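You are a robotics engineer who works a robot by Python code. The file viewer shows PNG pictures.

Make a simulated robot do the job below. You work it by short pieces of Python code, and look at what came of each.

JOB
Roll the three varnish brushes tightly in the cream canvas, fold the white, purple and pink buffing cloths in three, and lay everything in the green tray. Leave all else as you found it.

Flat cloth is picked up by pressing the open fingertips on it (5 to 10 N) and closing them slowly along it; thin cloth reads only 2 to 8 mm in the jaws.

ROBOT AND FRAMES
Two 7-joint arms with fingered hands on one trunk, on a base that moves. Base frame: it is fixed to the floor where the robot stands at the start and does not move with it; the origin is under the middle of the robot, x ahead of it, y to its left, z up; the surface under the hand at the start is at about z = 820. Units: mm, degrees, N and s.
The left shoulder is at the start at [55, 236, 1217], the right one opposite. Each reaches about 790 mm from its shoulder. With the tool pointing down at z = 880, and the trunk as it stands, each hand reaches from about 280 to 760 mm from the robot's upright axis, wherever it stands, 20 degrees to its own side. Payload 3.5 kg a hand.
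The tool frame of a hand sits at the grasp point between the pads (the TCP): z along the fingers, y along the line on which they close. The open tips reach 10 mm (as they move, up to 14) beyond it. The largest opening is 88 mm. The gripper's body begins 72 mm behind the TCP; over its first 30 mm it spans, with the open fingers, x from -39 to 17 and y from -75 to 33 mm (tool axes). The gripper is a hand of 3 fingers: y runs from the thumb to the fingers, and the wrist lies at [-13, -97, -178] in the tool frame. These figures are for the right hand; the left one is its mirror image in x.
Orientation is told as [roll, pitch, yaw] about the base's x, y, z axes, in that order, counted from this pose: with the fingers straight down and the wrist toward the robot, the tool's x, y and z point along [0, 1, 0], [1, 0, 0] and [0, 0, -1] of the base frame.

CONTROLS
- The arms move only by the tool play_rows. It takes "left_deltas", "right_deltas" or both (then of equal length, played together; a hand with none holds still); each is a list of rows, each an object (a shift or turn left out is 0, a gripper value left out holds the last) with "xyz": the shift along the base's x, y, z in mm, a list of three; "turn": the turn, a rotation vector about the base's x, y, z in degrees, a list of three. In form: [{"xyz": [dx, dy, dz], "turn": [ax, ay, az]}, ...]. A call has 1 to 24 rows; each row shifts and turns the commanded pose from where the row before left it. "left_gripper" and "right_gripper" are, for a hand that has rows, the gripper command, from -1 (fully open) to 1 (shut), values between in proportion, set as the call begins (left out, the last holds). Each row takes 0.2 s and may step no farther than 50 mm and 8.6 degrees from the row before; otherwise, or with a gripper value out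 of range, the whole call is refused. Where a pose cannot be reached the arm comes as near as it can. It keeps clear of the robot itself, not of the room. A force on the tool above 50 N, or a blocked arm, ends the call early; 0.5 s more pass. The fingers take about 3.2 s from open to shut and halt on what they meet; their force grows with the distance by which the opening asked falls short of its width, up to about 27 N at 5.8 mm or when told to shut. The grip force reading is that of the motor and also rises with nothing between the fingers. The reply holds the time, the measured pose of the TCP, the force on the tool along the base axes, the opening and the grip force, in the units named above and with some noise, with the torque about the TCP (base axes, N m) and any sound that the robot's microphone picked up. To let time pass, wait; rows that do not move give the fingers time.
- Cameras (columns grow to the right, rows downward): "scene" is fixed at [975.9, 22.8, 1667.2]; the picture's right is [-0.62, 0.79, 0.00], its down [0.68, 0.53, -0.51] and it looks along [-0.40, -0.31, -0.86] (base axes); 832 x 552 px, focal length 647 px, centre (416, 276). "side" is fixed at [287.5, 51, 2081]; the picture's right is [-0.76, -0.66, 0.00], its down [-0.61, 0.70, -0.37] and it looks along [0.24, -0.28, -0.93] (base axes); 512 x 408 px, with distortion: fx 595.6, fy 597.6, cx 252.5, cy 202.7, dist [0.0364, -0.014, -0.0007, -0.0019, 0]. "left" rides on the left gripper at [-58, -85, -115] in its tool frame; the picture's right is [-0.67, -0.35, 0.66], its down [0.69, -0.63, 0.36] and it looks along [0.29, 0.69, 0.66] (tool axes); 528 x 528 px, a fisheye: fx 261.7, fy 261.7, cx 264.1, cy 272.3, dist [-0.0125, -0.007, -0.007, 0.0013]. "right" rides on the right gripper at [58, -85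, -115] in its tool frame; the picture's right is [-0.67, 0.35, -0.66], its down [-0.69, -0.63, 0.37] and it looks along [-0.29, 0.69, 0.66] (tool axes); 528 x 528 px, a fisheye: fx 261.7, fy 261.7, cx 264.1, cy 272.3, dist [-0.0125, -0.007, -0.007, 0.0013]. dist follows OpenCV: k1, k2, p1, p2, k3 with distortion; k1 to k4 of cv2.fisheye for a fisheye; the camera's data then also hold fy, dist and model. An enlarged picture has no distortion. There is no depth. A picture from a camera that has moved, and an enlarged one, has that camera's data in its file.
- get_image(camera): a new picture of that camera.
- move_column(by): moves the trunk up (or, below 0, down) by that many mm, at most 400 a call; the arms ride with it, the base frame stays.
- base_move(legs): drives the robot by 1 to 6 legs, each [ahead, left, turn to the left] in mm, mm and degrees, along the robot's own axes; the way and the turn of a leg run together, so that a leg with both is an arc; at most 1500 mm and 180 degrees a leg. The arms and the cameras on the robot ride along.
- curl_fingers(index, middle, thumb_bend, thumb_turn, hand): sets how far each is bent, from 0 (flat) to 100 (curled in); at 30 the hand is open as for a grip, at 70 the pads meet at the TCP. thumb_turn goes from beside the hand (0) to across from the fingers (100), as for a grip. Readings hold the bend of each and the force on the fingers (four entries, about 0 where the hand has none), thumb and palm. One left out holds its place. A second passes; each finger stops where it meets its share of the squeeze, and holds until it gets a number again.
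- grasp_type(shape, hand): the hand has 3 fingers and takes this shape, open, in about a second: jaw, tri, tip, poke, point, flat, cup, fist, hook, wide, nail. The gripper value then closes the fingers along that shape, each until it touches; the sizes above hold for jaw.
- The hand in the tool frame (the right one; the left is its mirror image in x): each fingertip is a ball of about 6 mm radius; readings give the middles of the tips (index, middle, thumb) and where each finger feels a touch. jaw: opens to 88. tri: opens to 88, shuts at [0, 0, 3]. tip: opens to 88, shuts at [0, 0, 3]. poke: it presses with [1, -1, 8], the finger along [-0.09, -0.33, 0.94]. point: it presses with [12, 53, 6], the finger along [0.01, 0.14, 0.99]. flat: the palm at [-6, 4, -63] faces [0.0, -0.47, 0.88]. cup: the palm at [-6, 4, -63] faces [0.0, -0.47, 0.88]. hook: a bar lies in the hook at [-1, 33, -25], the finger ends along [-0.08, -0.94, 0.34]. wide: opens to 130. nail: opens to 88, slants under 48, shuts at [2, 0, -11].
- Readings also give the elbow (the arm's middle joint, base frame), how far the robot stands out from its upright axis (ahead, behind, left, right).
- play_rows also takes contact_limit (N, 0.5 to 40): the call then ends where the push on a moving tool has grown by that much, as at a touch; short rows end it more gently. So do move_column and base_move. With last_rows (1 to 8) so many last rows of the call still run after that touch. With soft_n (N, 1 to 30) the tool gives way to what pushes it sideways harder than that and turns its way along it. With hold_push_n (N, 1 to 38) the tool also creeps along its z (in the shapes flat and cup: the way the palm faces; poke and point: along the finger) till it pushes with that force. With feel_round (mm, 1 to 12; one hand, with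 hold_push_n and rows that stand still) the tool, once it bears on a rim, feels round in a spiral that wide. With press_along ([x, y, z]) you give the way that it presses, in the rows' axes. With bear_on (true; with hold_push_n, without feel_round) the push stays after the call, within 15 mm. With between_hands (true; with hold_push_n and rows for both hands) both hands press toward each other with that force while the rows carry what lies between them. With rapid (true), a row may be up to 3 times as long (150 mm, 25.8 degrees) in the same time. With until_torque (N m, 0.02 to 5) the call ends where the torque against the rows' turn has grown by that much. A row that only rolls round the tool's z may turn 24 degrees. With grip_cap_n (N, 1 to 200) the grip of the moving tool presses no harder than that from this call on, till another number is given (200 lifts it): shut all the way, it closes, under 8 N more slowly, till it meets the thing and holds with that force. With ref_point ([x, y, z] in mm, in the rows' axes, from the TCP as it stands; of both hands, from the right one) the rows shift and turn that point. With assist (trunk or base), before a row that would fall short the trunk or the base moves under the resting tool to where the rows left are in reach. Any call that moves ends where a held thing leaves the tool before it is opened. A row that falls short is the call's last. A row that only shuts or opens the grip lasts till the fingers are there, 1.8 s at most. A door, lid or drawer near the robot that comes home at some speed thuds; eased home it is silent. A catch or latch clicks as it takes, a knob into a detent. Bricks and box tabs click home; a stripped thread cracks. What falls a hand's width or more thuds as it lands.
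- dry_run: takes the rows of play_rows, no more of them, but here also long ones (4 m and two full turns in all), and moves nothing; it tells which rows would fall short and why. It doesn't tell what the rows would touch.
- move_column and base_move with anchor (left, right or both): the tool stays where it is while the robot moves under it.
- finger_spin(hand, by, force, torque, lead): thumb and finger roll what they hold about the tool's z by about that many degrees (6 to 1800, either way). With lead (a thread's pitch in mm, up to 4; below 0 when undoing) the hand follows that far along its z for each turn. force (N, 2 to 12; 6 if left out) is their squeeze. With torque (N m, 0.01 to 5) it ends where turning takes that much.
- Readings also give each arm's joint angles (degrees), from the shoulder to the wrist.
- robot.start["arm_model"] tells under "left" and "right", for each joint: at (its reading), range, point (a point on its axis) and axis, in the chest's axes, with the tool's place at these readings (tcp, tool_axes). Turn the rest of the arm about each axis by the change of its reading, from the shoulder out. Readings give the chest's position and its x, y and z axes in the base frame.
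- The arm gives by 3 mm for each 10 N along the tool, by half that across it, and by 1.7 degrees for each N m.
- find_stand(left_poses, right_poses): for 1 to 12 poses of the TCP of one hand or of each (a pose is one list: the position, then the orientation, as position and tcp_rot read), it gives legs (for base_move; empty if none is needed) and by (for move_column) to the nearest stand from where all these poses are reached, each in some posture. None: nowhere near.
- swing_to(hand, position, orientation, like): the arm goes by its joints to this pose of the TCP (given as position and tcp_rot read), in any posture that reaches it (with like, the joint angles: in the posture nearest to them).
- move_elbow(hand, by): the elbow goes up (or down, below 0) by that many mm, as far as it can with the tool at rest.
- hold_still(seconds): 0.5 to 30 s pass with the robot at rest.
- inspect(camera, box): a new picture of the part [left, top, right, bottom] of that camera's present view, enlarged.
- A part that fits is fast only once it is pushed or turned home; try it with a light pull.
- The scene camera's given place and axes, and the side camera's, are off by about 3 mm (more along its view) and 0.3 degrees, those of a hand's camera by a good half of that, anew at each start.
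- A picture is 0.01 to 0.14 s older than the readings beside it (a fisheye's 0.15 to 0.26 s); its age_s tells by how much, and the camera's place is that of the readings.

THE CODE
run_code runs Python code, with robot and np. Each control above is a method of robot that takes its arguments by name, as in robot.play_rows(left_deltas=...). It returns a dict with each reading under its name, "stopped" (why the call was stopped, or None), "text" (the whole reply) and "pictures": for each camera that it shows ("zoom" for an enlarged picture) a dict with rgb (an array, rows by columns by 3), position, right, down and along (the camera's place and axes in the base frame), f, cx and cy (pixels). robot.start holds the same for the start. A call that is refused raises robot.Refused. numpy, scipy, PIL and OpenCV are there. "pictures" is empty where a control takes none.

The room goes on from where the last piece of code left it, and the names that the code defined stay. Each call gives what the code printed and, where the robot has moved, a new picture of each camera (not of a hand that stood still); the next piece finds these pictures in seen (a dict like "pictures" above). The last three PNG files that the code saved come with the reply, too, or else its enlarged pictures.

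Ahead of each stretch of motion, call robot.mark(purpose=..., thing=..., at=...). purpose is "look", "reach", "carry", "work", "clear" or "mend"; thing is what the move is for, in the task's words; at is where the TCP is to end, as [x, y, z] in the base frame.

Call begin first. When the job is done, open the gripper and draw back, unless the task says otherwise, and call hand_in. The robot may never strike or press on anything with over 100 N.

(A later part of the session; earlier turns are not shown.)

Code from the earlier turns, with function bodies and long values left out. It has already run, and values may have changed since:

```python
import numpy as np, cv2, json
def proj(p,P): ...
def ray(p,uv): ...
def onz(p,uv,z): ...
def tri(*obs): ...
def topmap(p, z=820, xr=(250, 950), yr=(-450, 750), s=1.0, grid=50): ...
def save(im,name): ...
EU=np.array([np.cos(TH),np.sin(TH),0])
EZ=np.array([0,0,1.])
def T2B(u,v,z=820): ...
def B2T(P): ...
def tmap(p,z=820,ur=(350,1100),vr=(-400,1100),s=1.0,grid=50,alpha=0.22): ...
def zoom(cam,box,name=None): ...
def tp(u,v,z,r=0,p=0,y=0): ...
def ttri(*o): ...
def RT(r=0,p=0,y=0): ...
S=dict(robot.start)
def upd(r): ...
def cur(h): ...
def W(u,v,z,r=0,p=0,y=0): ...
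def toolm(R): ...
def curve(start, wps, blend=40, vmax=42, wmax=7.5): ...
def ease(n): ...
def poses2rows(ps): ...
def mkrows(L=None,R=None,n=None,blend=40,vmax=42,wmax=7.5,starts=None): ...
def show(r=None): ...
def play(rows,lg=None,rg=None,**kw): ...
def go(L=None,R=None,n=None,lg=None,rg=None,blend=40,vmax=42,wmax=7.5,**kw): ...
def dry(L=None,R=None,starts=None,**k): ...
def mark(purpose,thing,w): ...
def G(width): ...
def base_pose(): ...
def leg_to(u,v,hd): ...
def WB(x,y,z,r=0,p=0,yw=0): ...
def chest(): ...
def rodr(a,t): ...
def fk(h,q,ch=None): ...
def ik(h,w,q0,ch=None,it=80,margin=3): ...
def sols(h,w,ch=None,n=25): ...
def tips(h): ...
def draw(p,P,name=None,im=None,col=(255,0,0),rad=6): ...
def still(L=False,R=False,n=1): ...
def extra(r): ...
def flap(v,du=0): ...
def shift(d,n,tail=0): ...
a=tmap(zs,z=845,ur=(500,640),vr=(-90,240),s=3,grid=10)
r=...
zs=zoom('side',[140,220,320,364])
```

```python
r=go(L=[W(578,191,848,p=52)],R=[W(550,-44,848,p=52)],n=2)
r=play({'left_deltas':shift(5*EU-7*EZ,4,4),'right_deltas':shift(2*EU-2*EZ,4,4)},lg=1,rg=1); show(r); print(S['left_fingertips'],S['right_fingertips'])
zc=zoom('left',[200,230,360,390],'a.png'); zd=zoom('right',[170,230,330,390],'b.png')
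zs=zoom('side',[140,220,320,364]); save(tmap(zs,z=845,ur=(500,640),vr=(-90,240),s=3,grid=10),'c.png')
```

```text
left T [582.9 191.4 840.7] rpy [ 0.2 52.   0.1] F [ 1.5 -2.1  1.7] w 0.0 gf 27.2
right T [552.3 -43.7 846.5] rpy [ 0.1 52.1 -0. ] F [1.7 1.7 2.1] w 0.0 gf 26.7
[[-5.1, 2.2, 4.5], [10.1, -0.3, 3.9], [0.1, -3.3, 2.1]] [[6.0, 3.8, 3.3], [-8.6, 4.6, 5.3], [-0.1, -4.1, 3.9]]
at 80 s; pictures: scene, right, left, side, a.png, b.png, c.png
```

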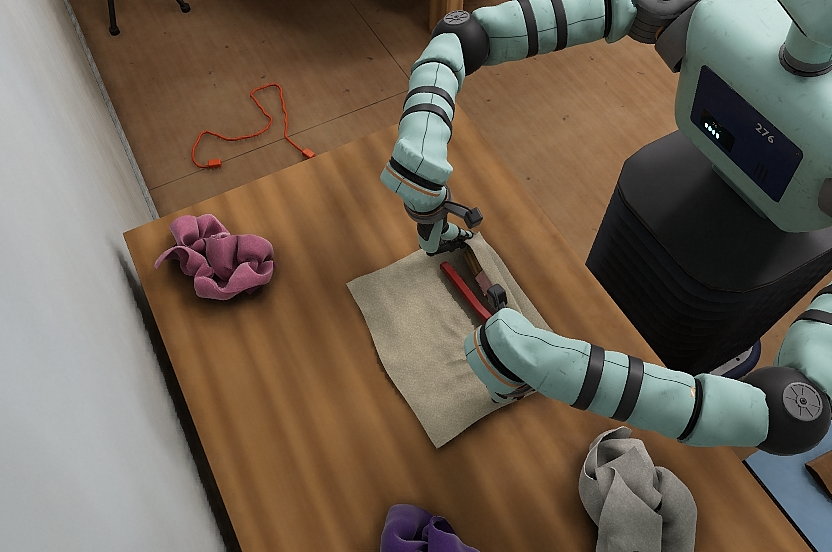

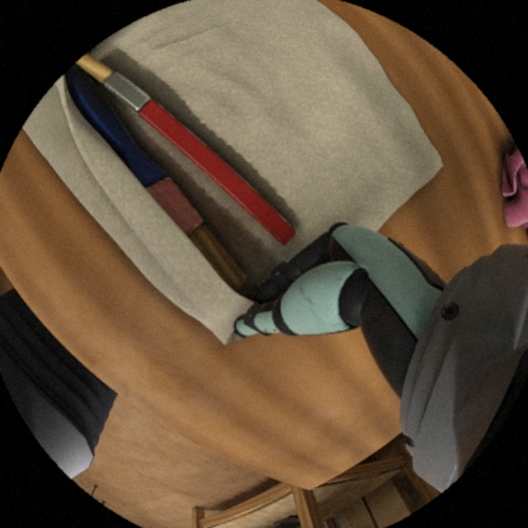

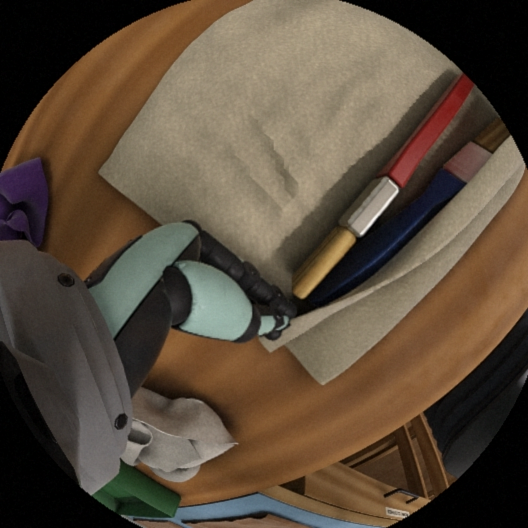

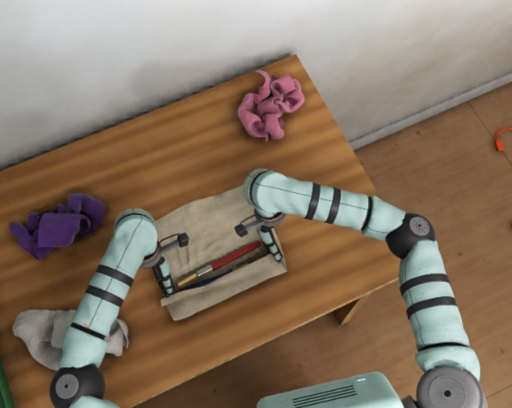

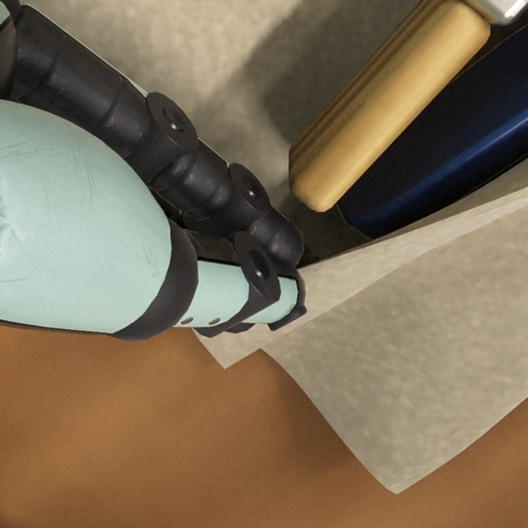

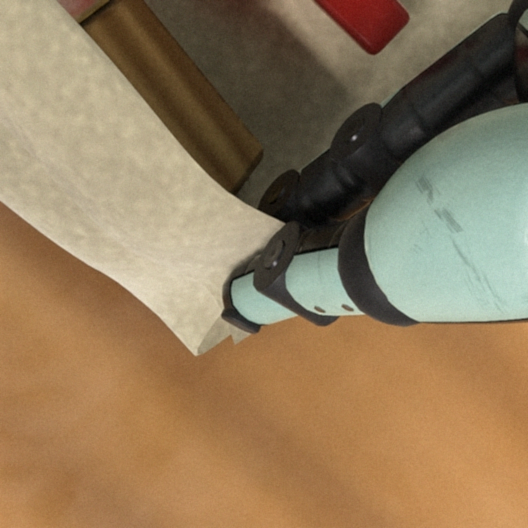

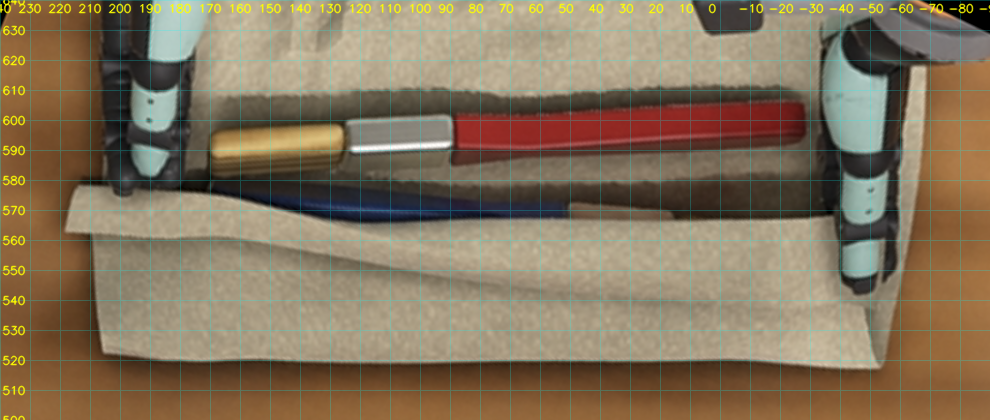

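```python
def mp(p,u,v,z): return (p,tuple(proj(p,T2B(u,v,z))))
print('hem corner',ttri(mp(zs,563,218,845),(zc,(226,369))))
print('bight left',ttri(mp(zs,522.5,205.5,845),(zc,(397,492))))
print('red tip',ttri(mp(zs,591,169,845),(zc,(312,200))))
zc2=zoom('left',[260,100,528,368],'a.png'); za=zoom('scene',[410,220,590,340],'b.png'); zd2=zoom('right',[10,40,330,360],'c.png')
```

```text
hem corner (array([566.8, 218. , 827.6]), [0.9, 0.9])
bight left (array([524.4, 206.1, 837.6]), [0.4, 0.4])
red tip (array([588.3, 168.3, 853.2]), [0.7, 0.7])
at 80 s; pictures: a.png, b.png, c.png
```

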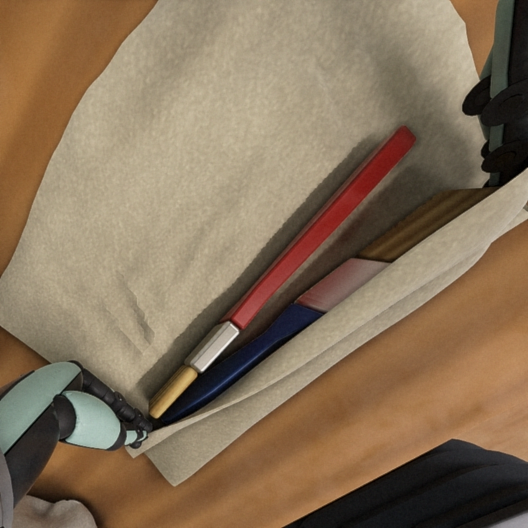

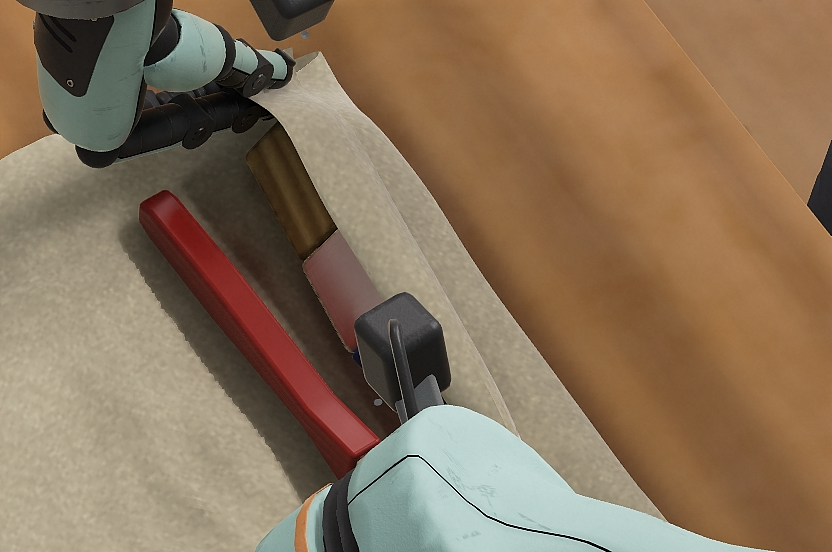

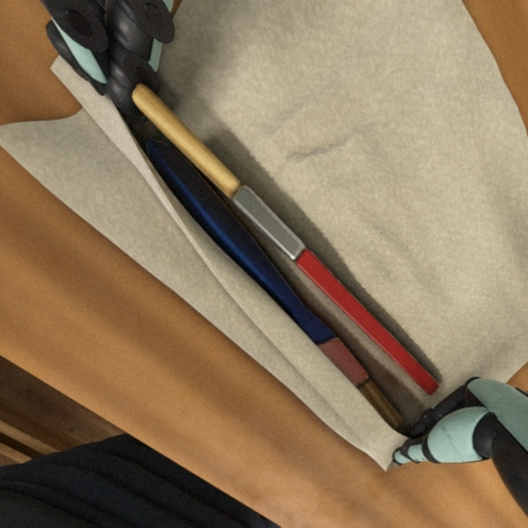

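```python
zs=zoom('side',[155,255,235,319]); zl=zoom('left',[250,215,400,365]); zr2=zoom('right',[10,50,170,210],'c.png')
rows=[]
for z in (835,845,855):
    rows.append(np.hstack([tmap(p,z=z,ur=(530,605),vr=(80,225),s=4,grid=10,alpha=0.12) for p in (zs,zl)]))
save(np.vstack(rows),'a.png'); save(zl['rgb'],'b.png'); print(B2T(zl['position']),B2T(zr2['position']))
```

```text
[621.25810486 133.29417522 978.9       ] [591.97440643  14.38444052 984.5       ]
at 80 s; pictures: c.png, a.png, b.png
```

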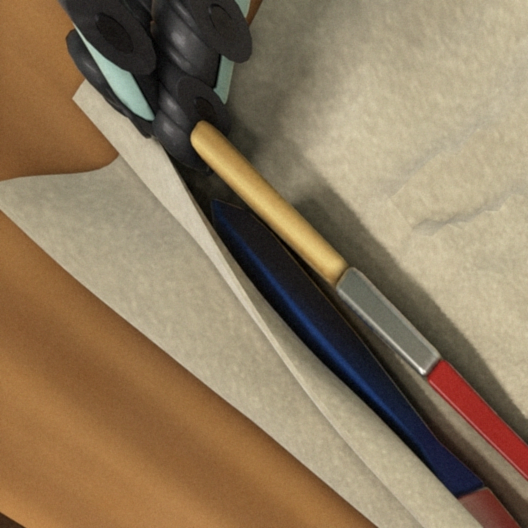

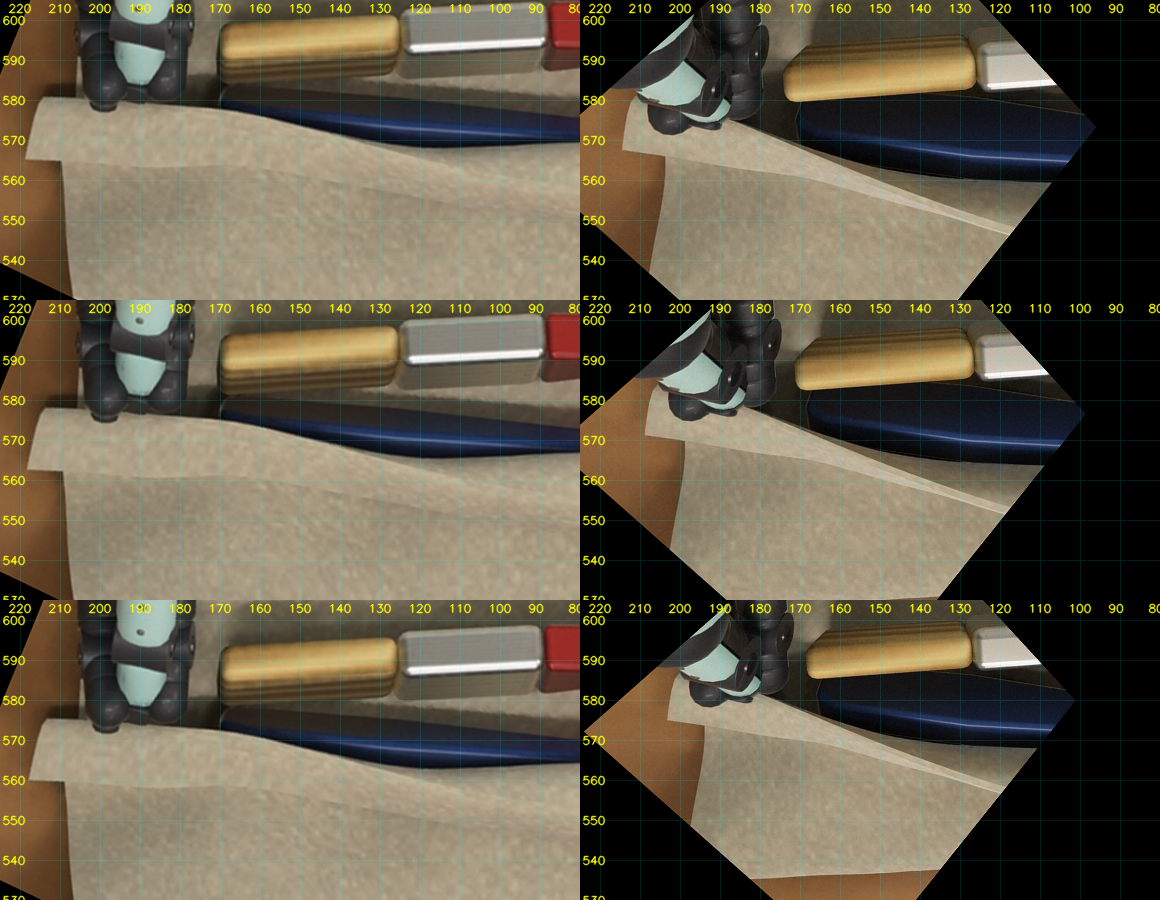

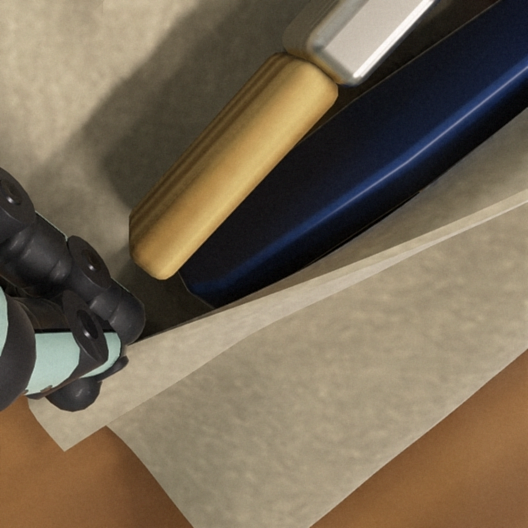

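```python
r=go(L=[W(588,193,858,p=45),W(570,194,862,p=5)],lg=G(31),n=8,blend=5)
r=go(L=[W(569,194,832.5,p=2)],n=4); show(r)
zc=zoom('left',[200,230,360,390],'a.png')
r=play({'left_deltas':shift(10*EU,5,3)},lg=1); show(r); print(S['left_fingertips'])
zc=zoom('left',[200,230,360,390],'b.png')
zs=zoom('side',[140,220,320,364]); save(tmap(zs,z=845,ur=(500,640),vr=(-90,240),s=3,grid=10),'c.png')
```

```text
left T [568.9 194.  832.2] rpy [0.3 1.9 0. ] F [1.2 2.4 2.3] w 29.0 gf 0.0
right T [552.2 -43.5 846.6] rpy [ 0.1 52.1 -0.1] F [1.6 1.8 2.1] w 0.0 gf 27.1
left T [578.3 194.3 832.4] rpy [0.3 1.9 0. ] F [0.6 1.1 2.3] w 0.0 gf 26.5
right T [552.2 -43.5 846.5] rpy [ 0.1 52.1 -0. ] F [1.6 1.8 2. ] w 0.0 gf 27.0
[[-6.0, 2.4, 3.0], [11.5, 3.1, 3.4], [0.9, -6.8, 3.2]]
at 86 s; pictures: scene, left, side, a.png, b.png, c.png
```

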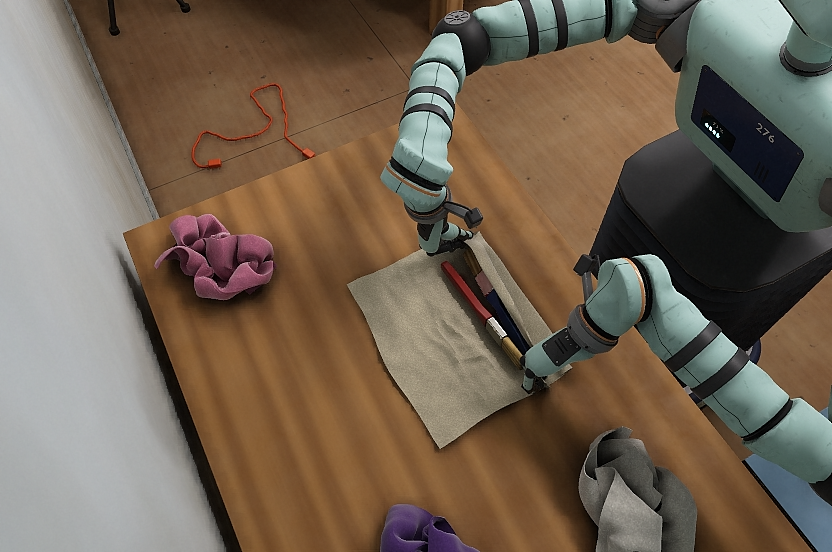

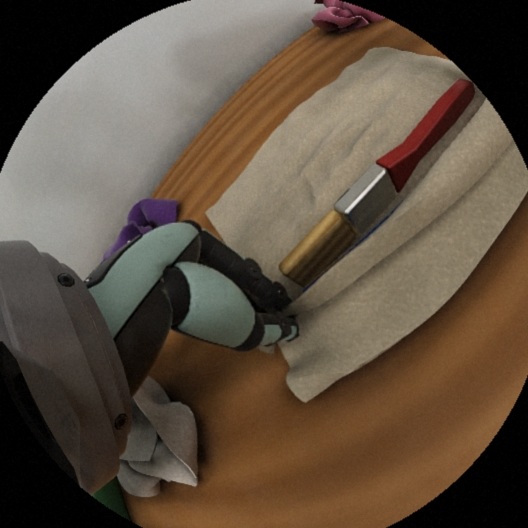

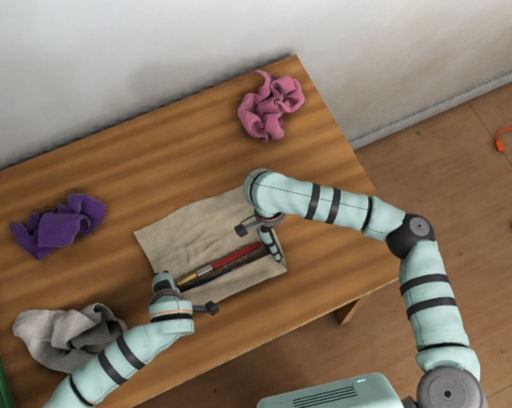

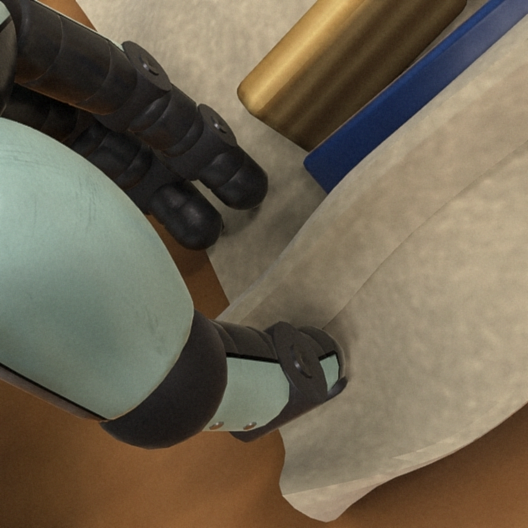

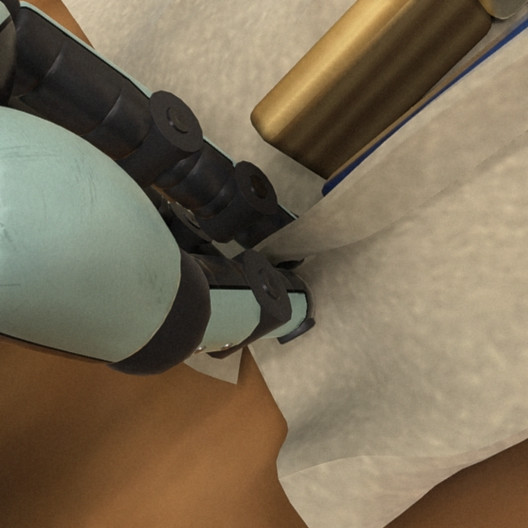

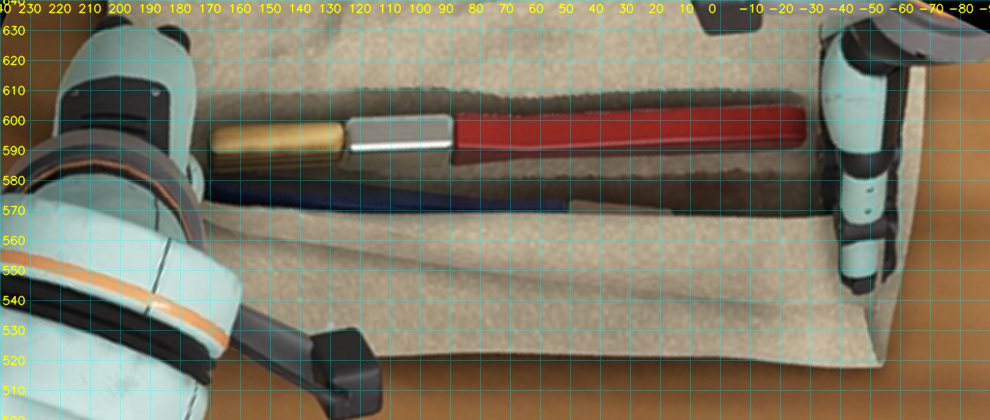

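```python
mark('work','cream canvas',W(610,192,838))
r=go(L=[W(576,191,850,p=8),W(582,192,868,p=22)],R=[W(554,-43,858,p=48),W(566,-43,867,p=42)],n=6,blend=6); show(r)
zc=zoom('left',[200,180,420,400],'a.png'); za=zoom('scene',[410,220,670,400],'b.png')
zs=zoom('side',[140,220,320,364]); save(tmap(zs,z=845,ur=(500,640),vr=(-90,240),s=3,grid=10),'c.png')
```

```text
left T [582.1 192.3 867.4] rpy [ 0.1 22.3 -0.2] F [ 0.5 -0.1 -0.4] w 0.0 gf 26.7
right T [565.2 -43.6 867.3] rpy [-0.6 42.2 -0.1] F [1.6 0.  0.6] w 0.0 gf 26.5
at 87 s; pictures: scene, right, left, side, a.png, b.png, c.png
```

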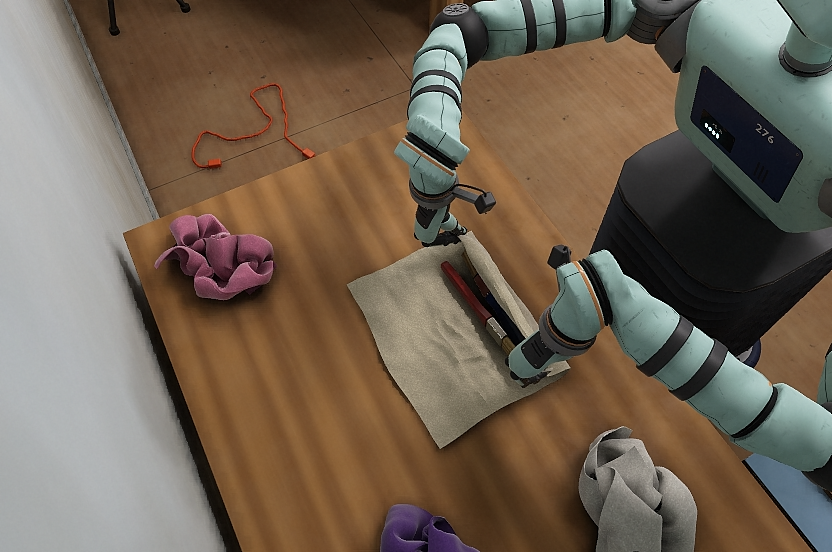

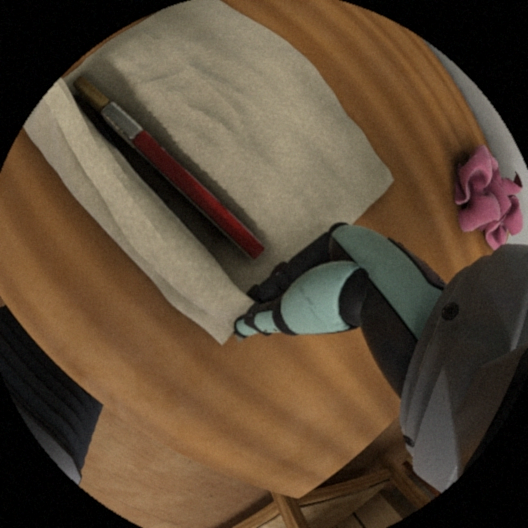

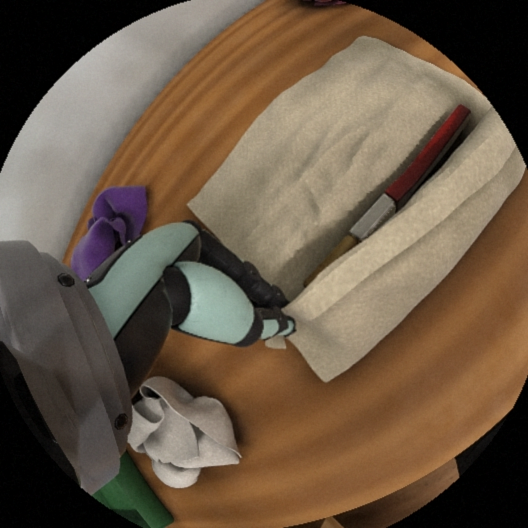

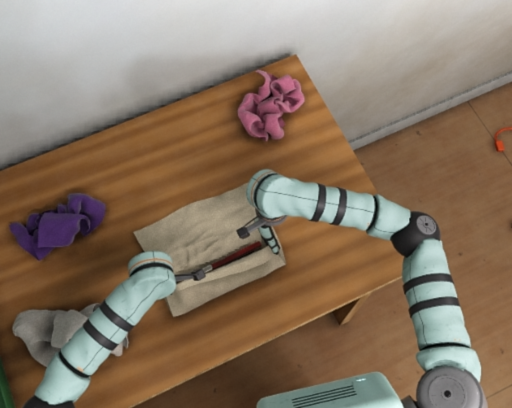

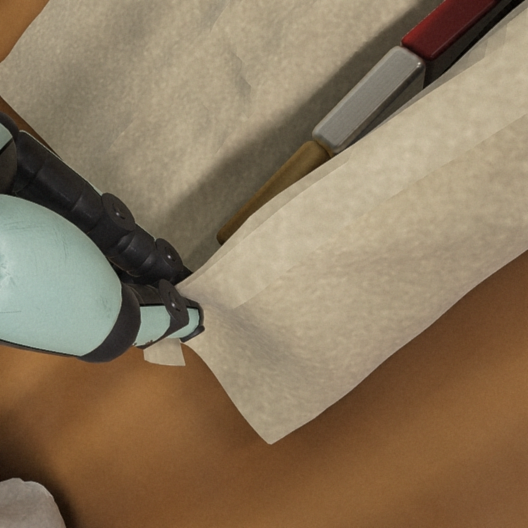

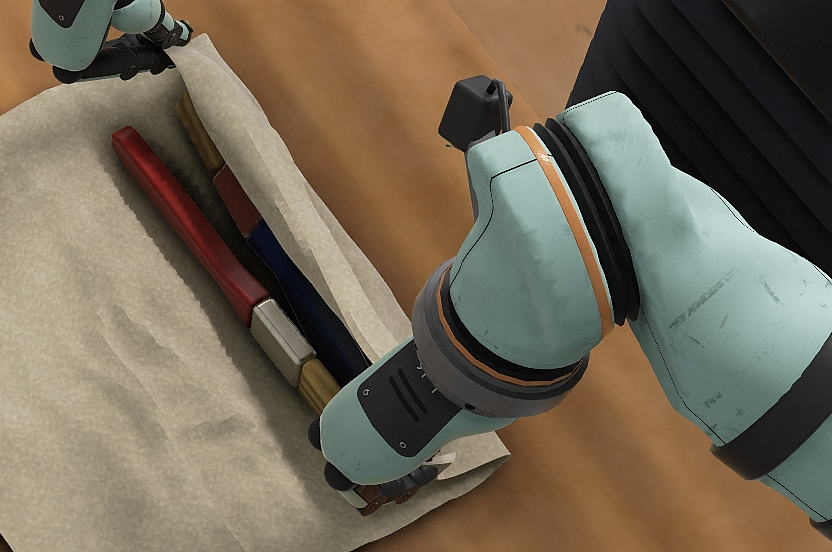

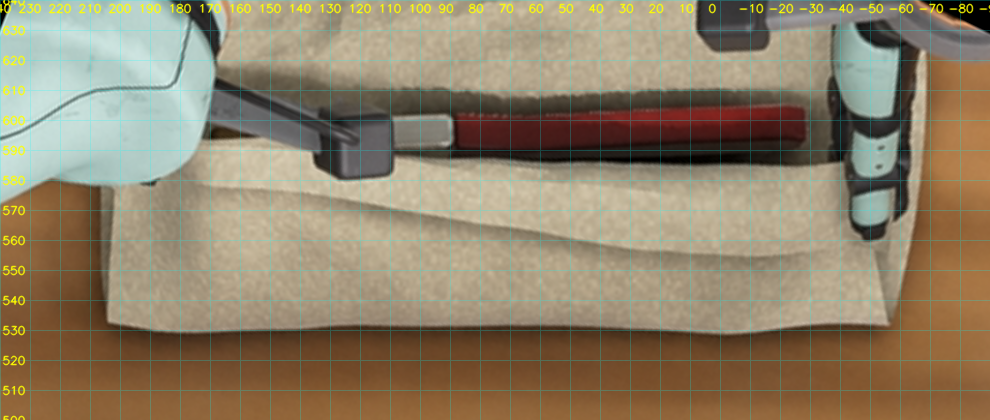

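```python
r=go(L=[W(600,194,869,p=26),W(613,194,858,p=30),W(613,194,840,p=30)],R=[W(592,-45,869,p=36),W(612,-45,859,p=30),W(614,-45,841,p=30)],n=12,blend=8); show(r)
zc=zoom('left',[200,150,450,400],'a.png'); za=zoom('scene',[400,220,660,400],'b.png')
zs=zoom('side',[140,220,320,364]); save(tmap(zs,z=845,ur=(510,650),vr=(-90,240),s=3,grid=10),'c.png')
```

```text
left T [613.4 194.  840.1] rpy [-0.  29.5  0.1] F [ 1.3 -0.7 -0.2] w 0.0 gf 27.6
right T [614.7 -45.1 840.7] rpy [ 0.1 29.8 -0.1] F [ 2.6 -0.4  3. ] w 0.0 gf 27.2
at 90 s; pictures: scene, right, left, side, a.png, b.png, c.png
```

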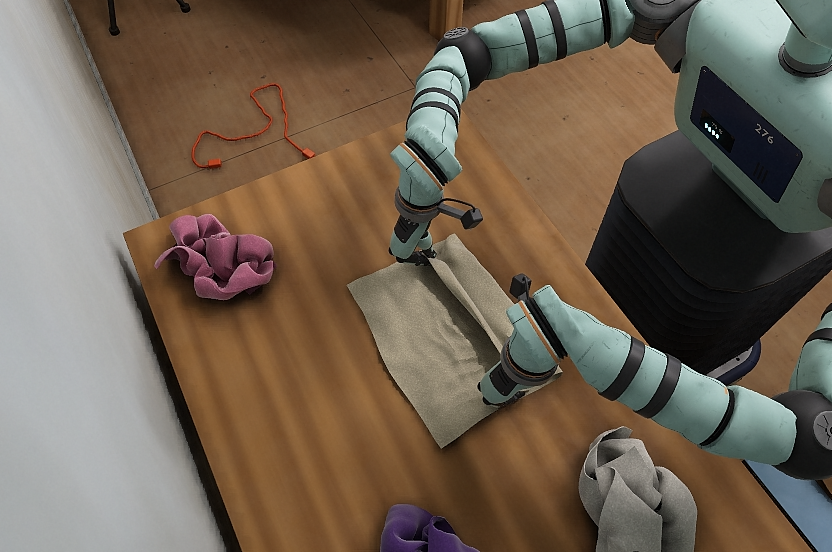

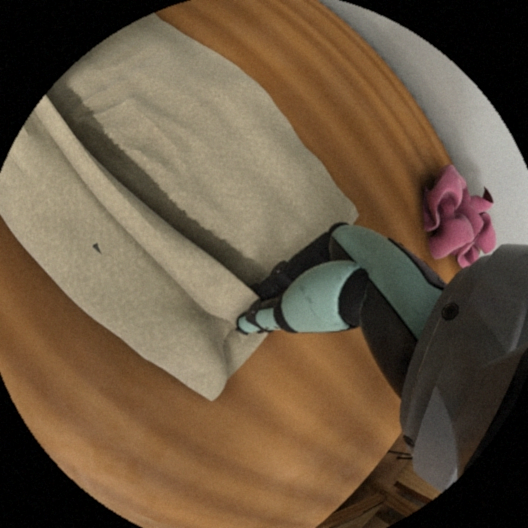

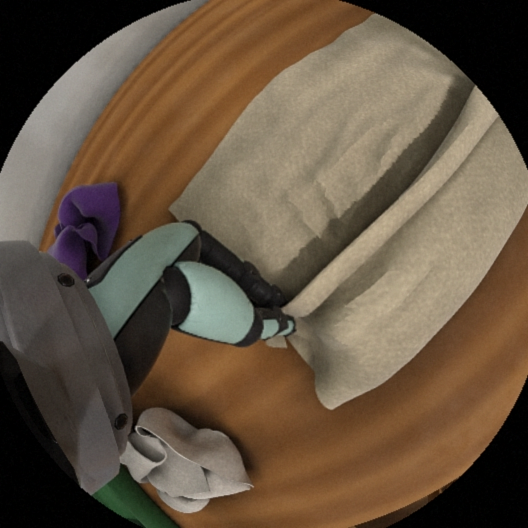

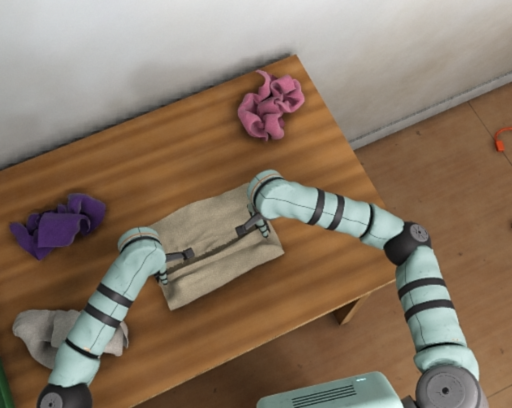

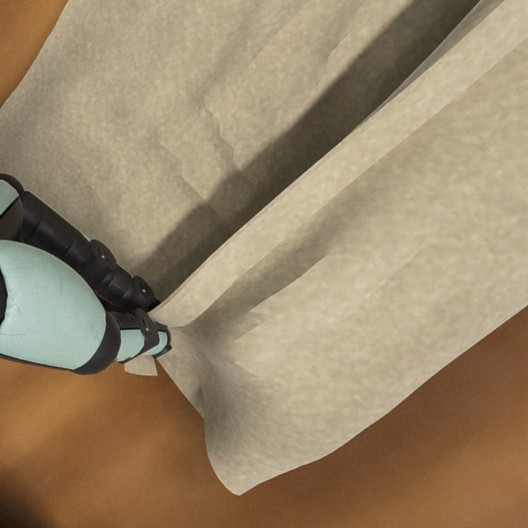

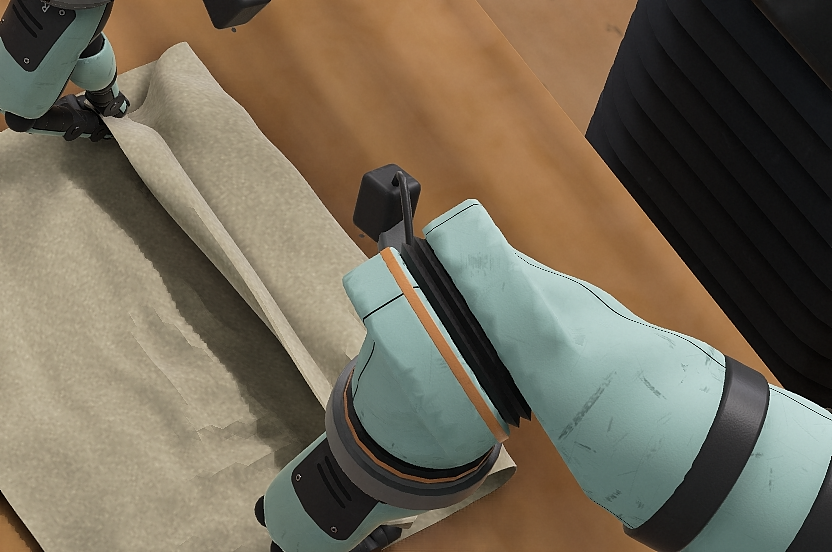

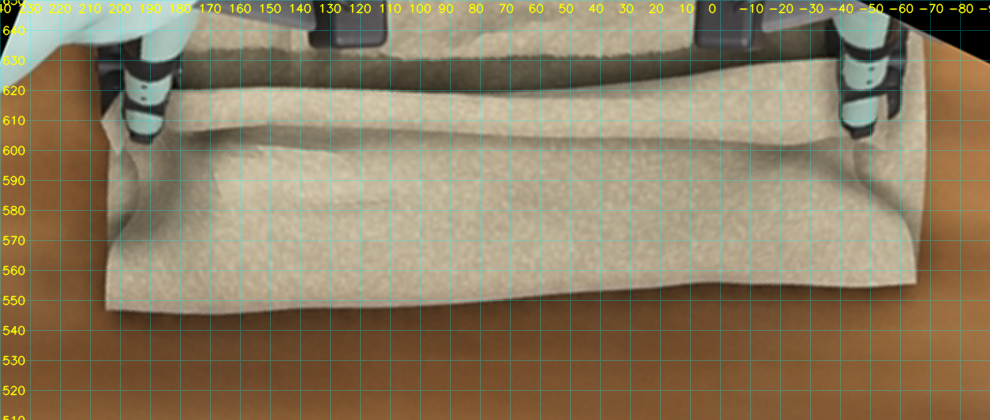

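```python
r=go(L=[W(616,194,838,p=30)],R=[W(616,-45,838,p=30)],n=1)
r=play({'left_deltas':shift(4*EZ,2,2),'right_deltas':shift(4*EZ,2,2)},lg=G(16),rg=G(16))
mark('reach','cream canvas',W(576,152,838))
r=go(L=[W(630,200,845,p=28),W(632,200,885,p=18),W(580,152,885,p=0)],R=[W(634,-50,845,p=28),W(636,-50,885,p=18),W(582,-10,885,p=0)],n=10,blend=10); show(r)
r=play(still(True,True),lg=G(66),rg=G(66)); show(r)
zc=zoom('left',[180,150,450,420],'a.png'); za=zoom('scene',[400,220,660,400],'b.png'); zd=zoom('right',[60,130,330,400],'c.png')
```

```text
left T [580.  152.4 885.6] rpy [-0.2  0.   0.2] F [ 0.1 -0.5  0.3] w 17.8 gf 0.0
right T [581.6 -10.2 884.9] rpy [0.2 0.2 0.3] F [ 1.6  0.1 -0.4] w 17.8 gf 0.0
left T [580.1 152.2 885.8] rpy [ 0.2 -0.1  0.2] F [-0.2 -0.4  0.4] w 64.9 gf 0.0
right T [581.8 -10.3 885. ] rpy [0.2 0.2 0.3] F [ 1.6  0.1 -0.4] w 64.9 gf 0.0
at 95 s; pictures: scene, right, left, side, a.png, b.png, c.png
```

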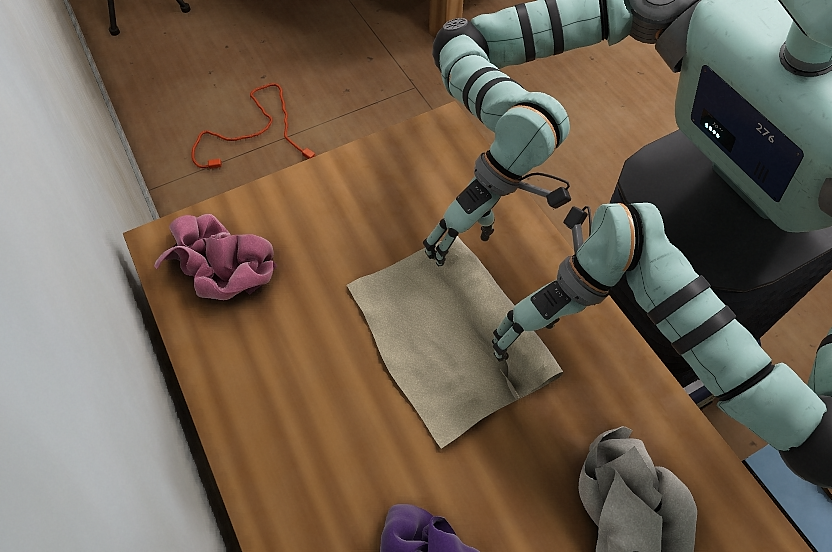

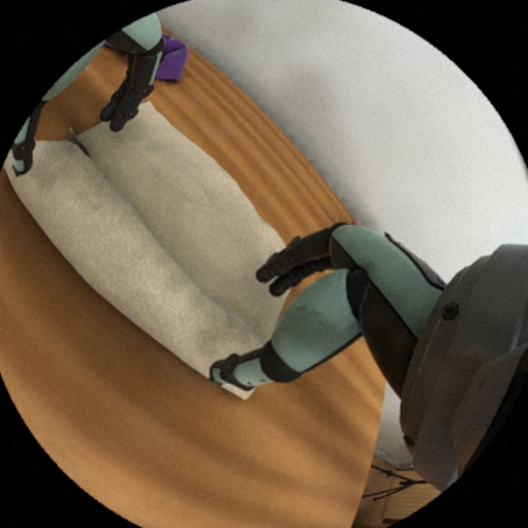

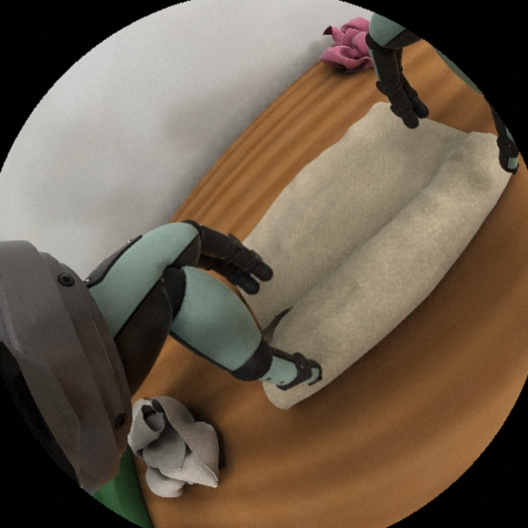

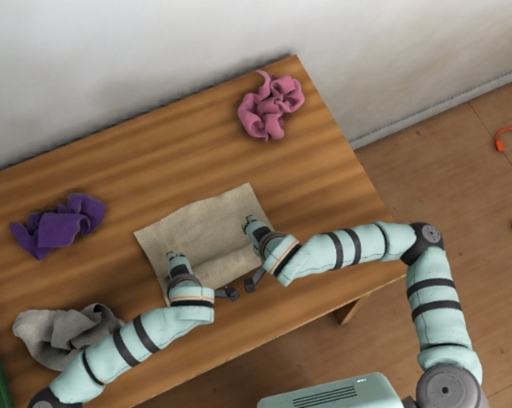

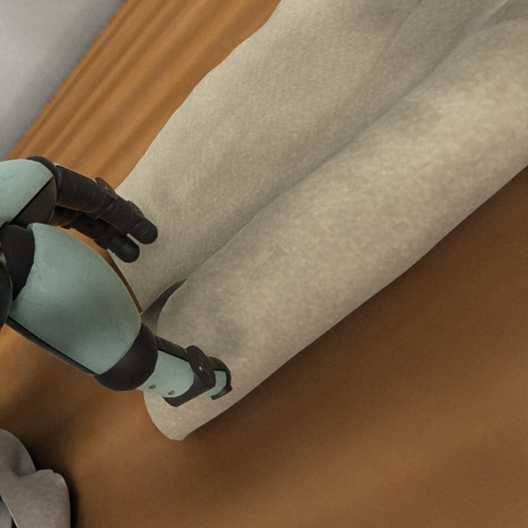

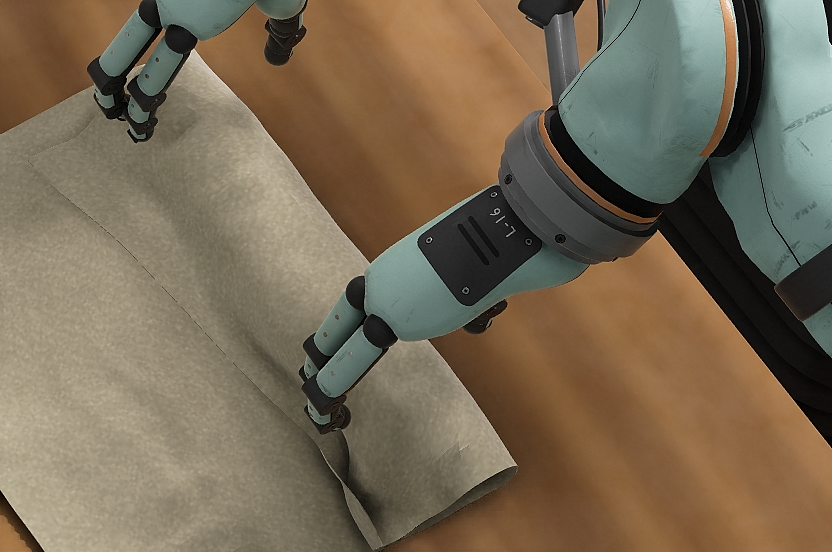

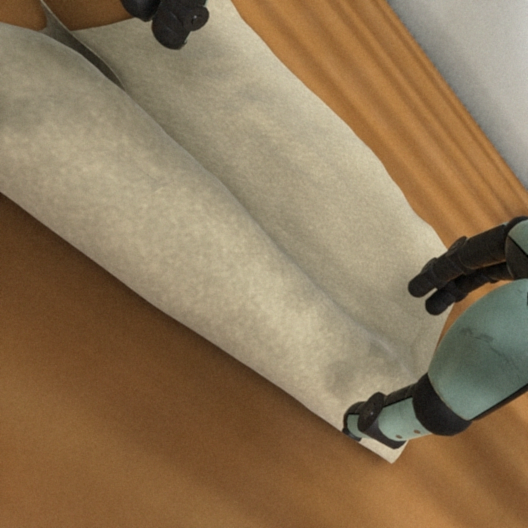

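```python
zs=zoom('side',[120,170,320,330]); za=zoom('scene',[330,220,690,460])
save(np.vstack([tmap(zs,z=826,ur=(520,780),vr=(-90,240),s=2.4,grid=10,alpha=0.1),tmap(za,z=826,ur=(520,780),vr=(-90,240),s=2.4,grid=10,alpha=0.1)]),'a.png')
zb=zoom('scene',[490,345,590,412],'b.png')
```

```text
at 95 s; pictures: a.png, b.png
```

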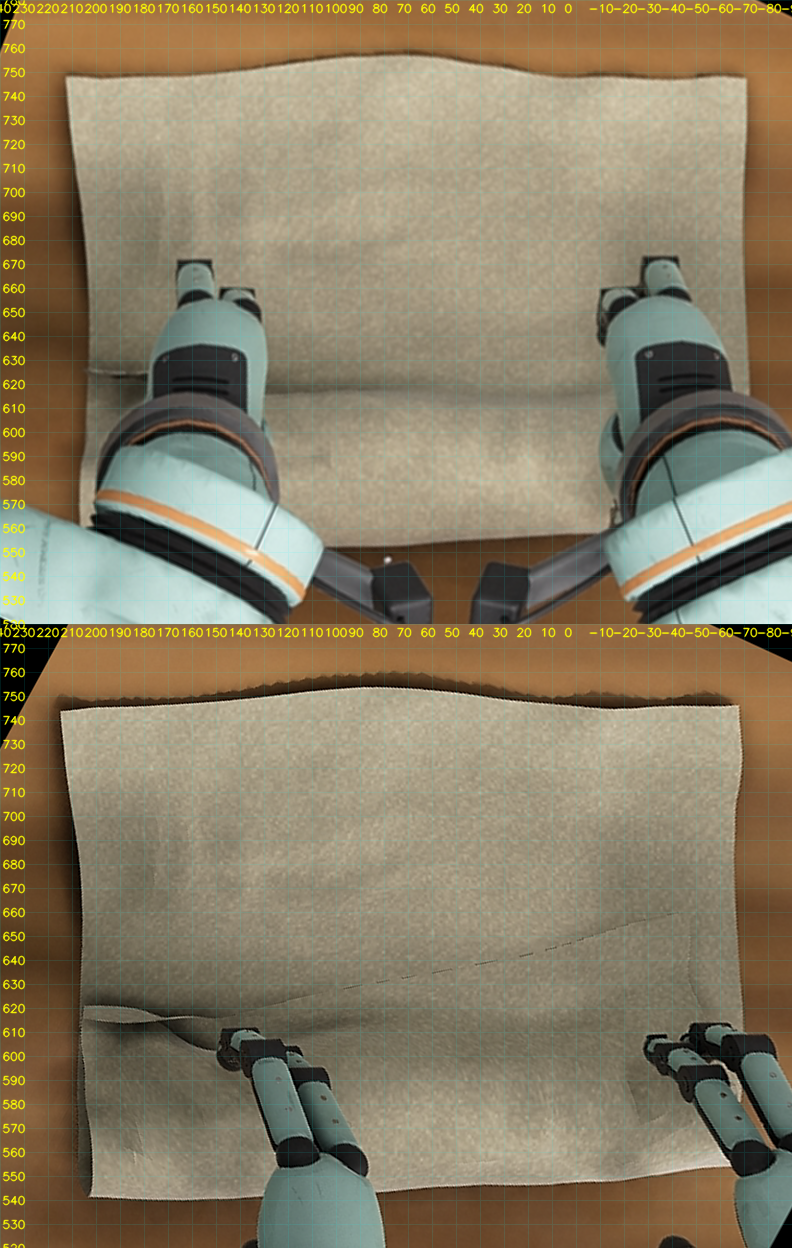

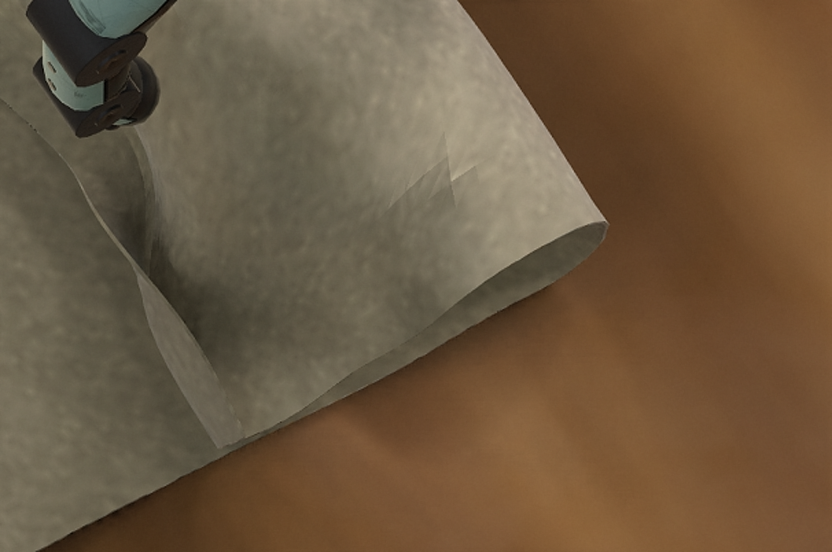

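```python
mark('work','cream canvas',W(575,152,837))
r=go(L=[W(576,152,860),W(576,152,837)],R=[W(580,-10,860),W(580,-10,837)],lg=G(74),rg=G(74),n=5); show(r)
r=play(still(True,True,12),lg=1,rg=1,grip_cap_n=7); show(r)
for h in('left','right'): print(S[h+'_finger forces'],np.array([B2T(t) for t in tips(h)]).round(1).tolist())
zc=zoom('left',[180,150,450,420],'a.png'); za=zoom('scene',[400,220,660,400],'b.png'); zd=zoom('right',[60,130,330,400],'c.png')
```

```text
left T [575.5 152.2 836. ] rpy [-0.1  0.2 -0.2] F [-0.6  0.5  0.8] w 73.3 gf 0.1
right T [580.   -9.6 836.9] rpy [-0.1 -0.1 -0.2] F [ 2.  -0.2  0.3] w 73.3 gf 0.2
left T [575.6 152.7 836.7] rpy [-0.1  0.1 -0.2] F [-0.5  0.7  1.2] w 28.1 gf 6.4
right T [579.8 -10.2 837.3] rpy [-0.1 -0.1 -0.2] F [ 1.6 -1.   2. ] w 31.5 gf 6.9
[0.1, 0.2, 0.0, 0.0, 0.8, 0.1] [[590.1, 147.6, 833.3], [589.0, 162.8, 832.1], [545.8, 153.0, 834.3]]
[0.1, 0.1, 0.0, 0.0, 0.2, 0.0] [[598.4, -4.0, 833.5], [599.9, -19.0, 834.3], [550.8, -9.2, 834.8]]
at 101 s; pictures: scene, right, left, side, a.png, b.png, c.png
```

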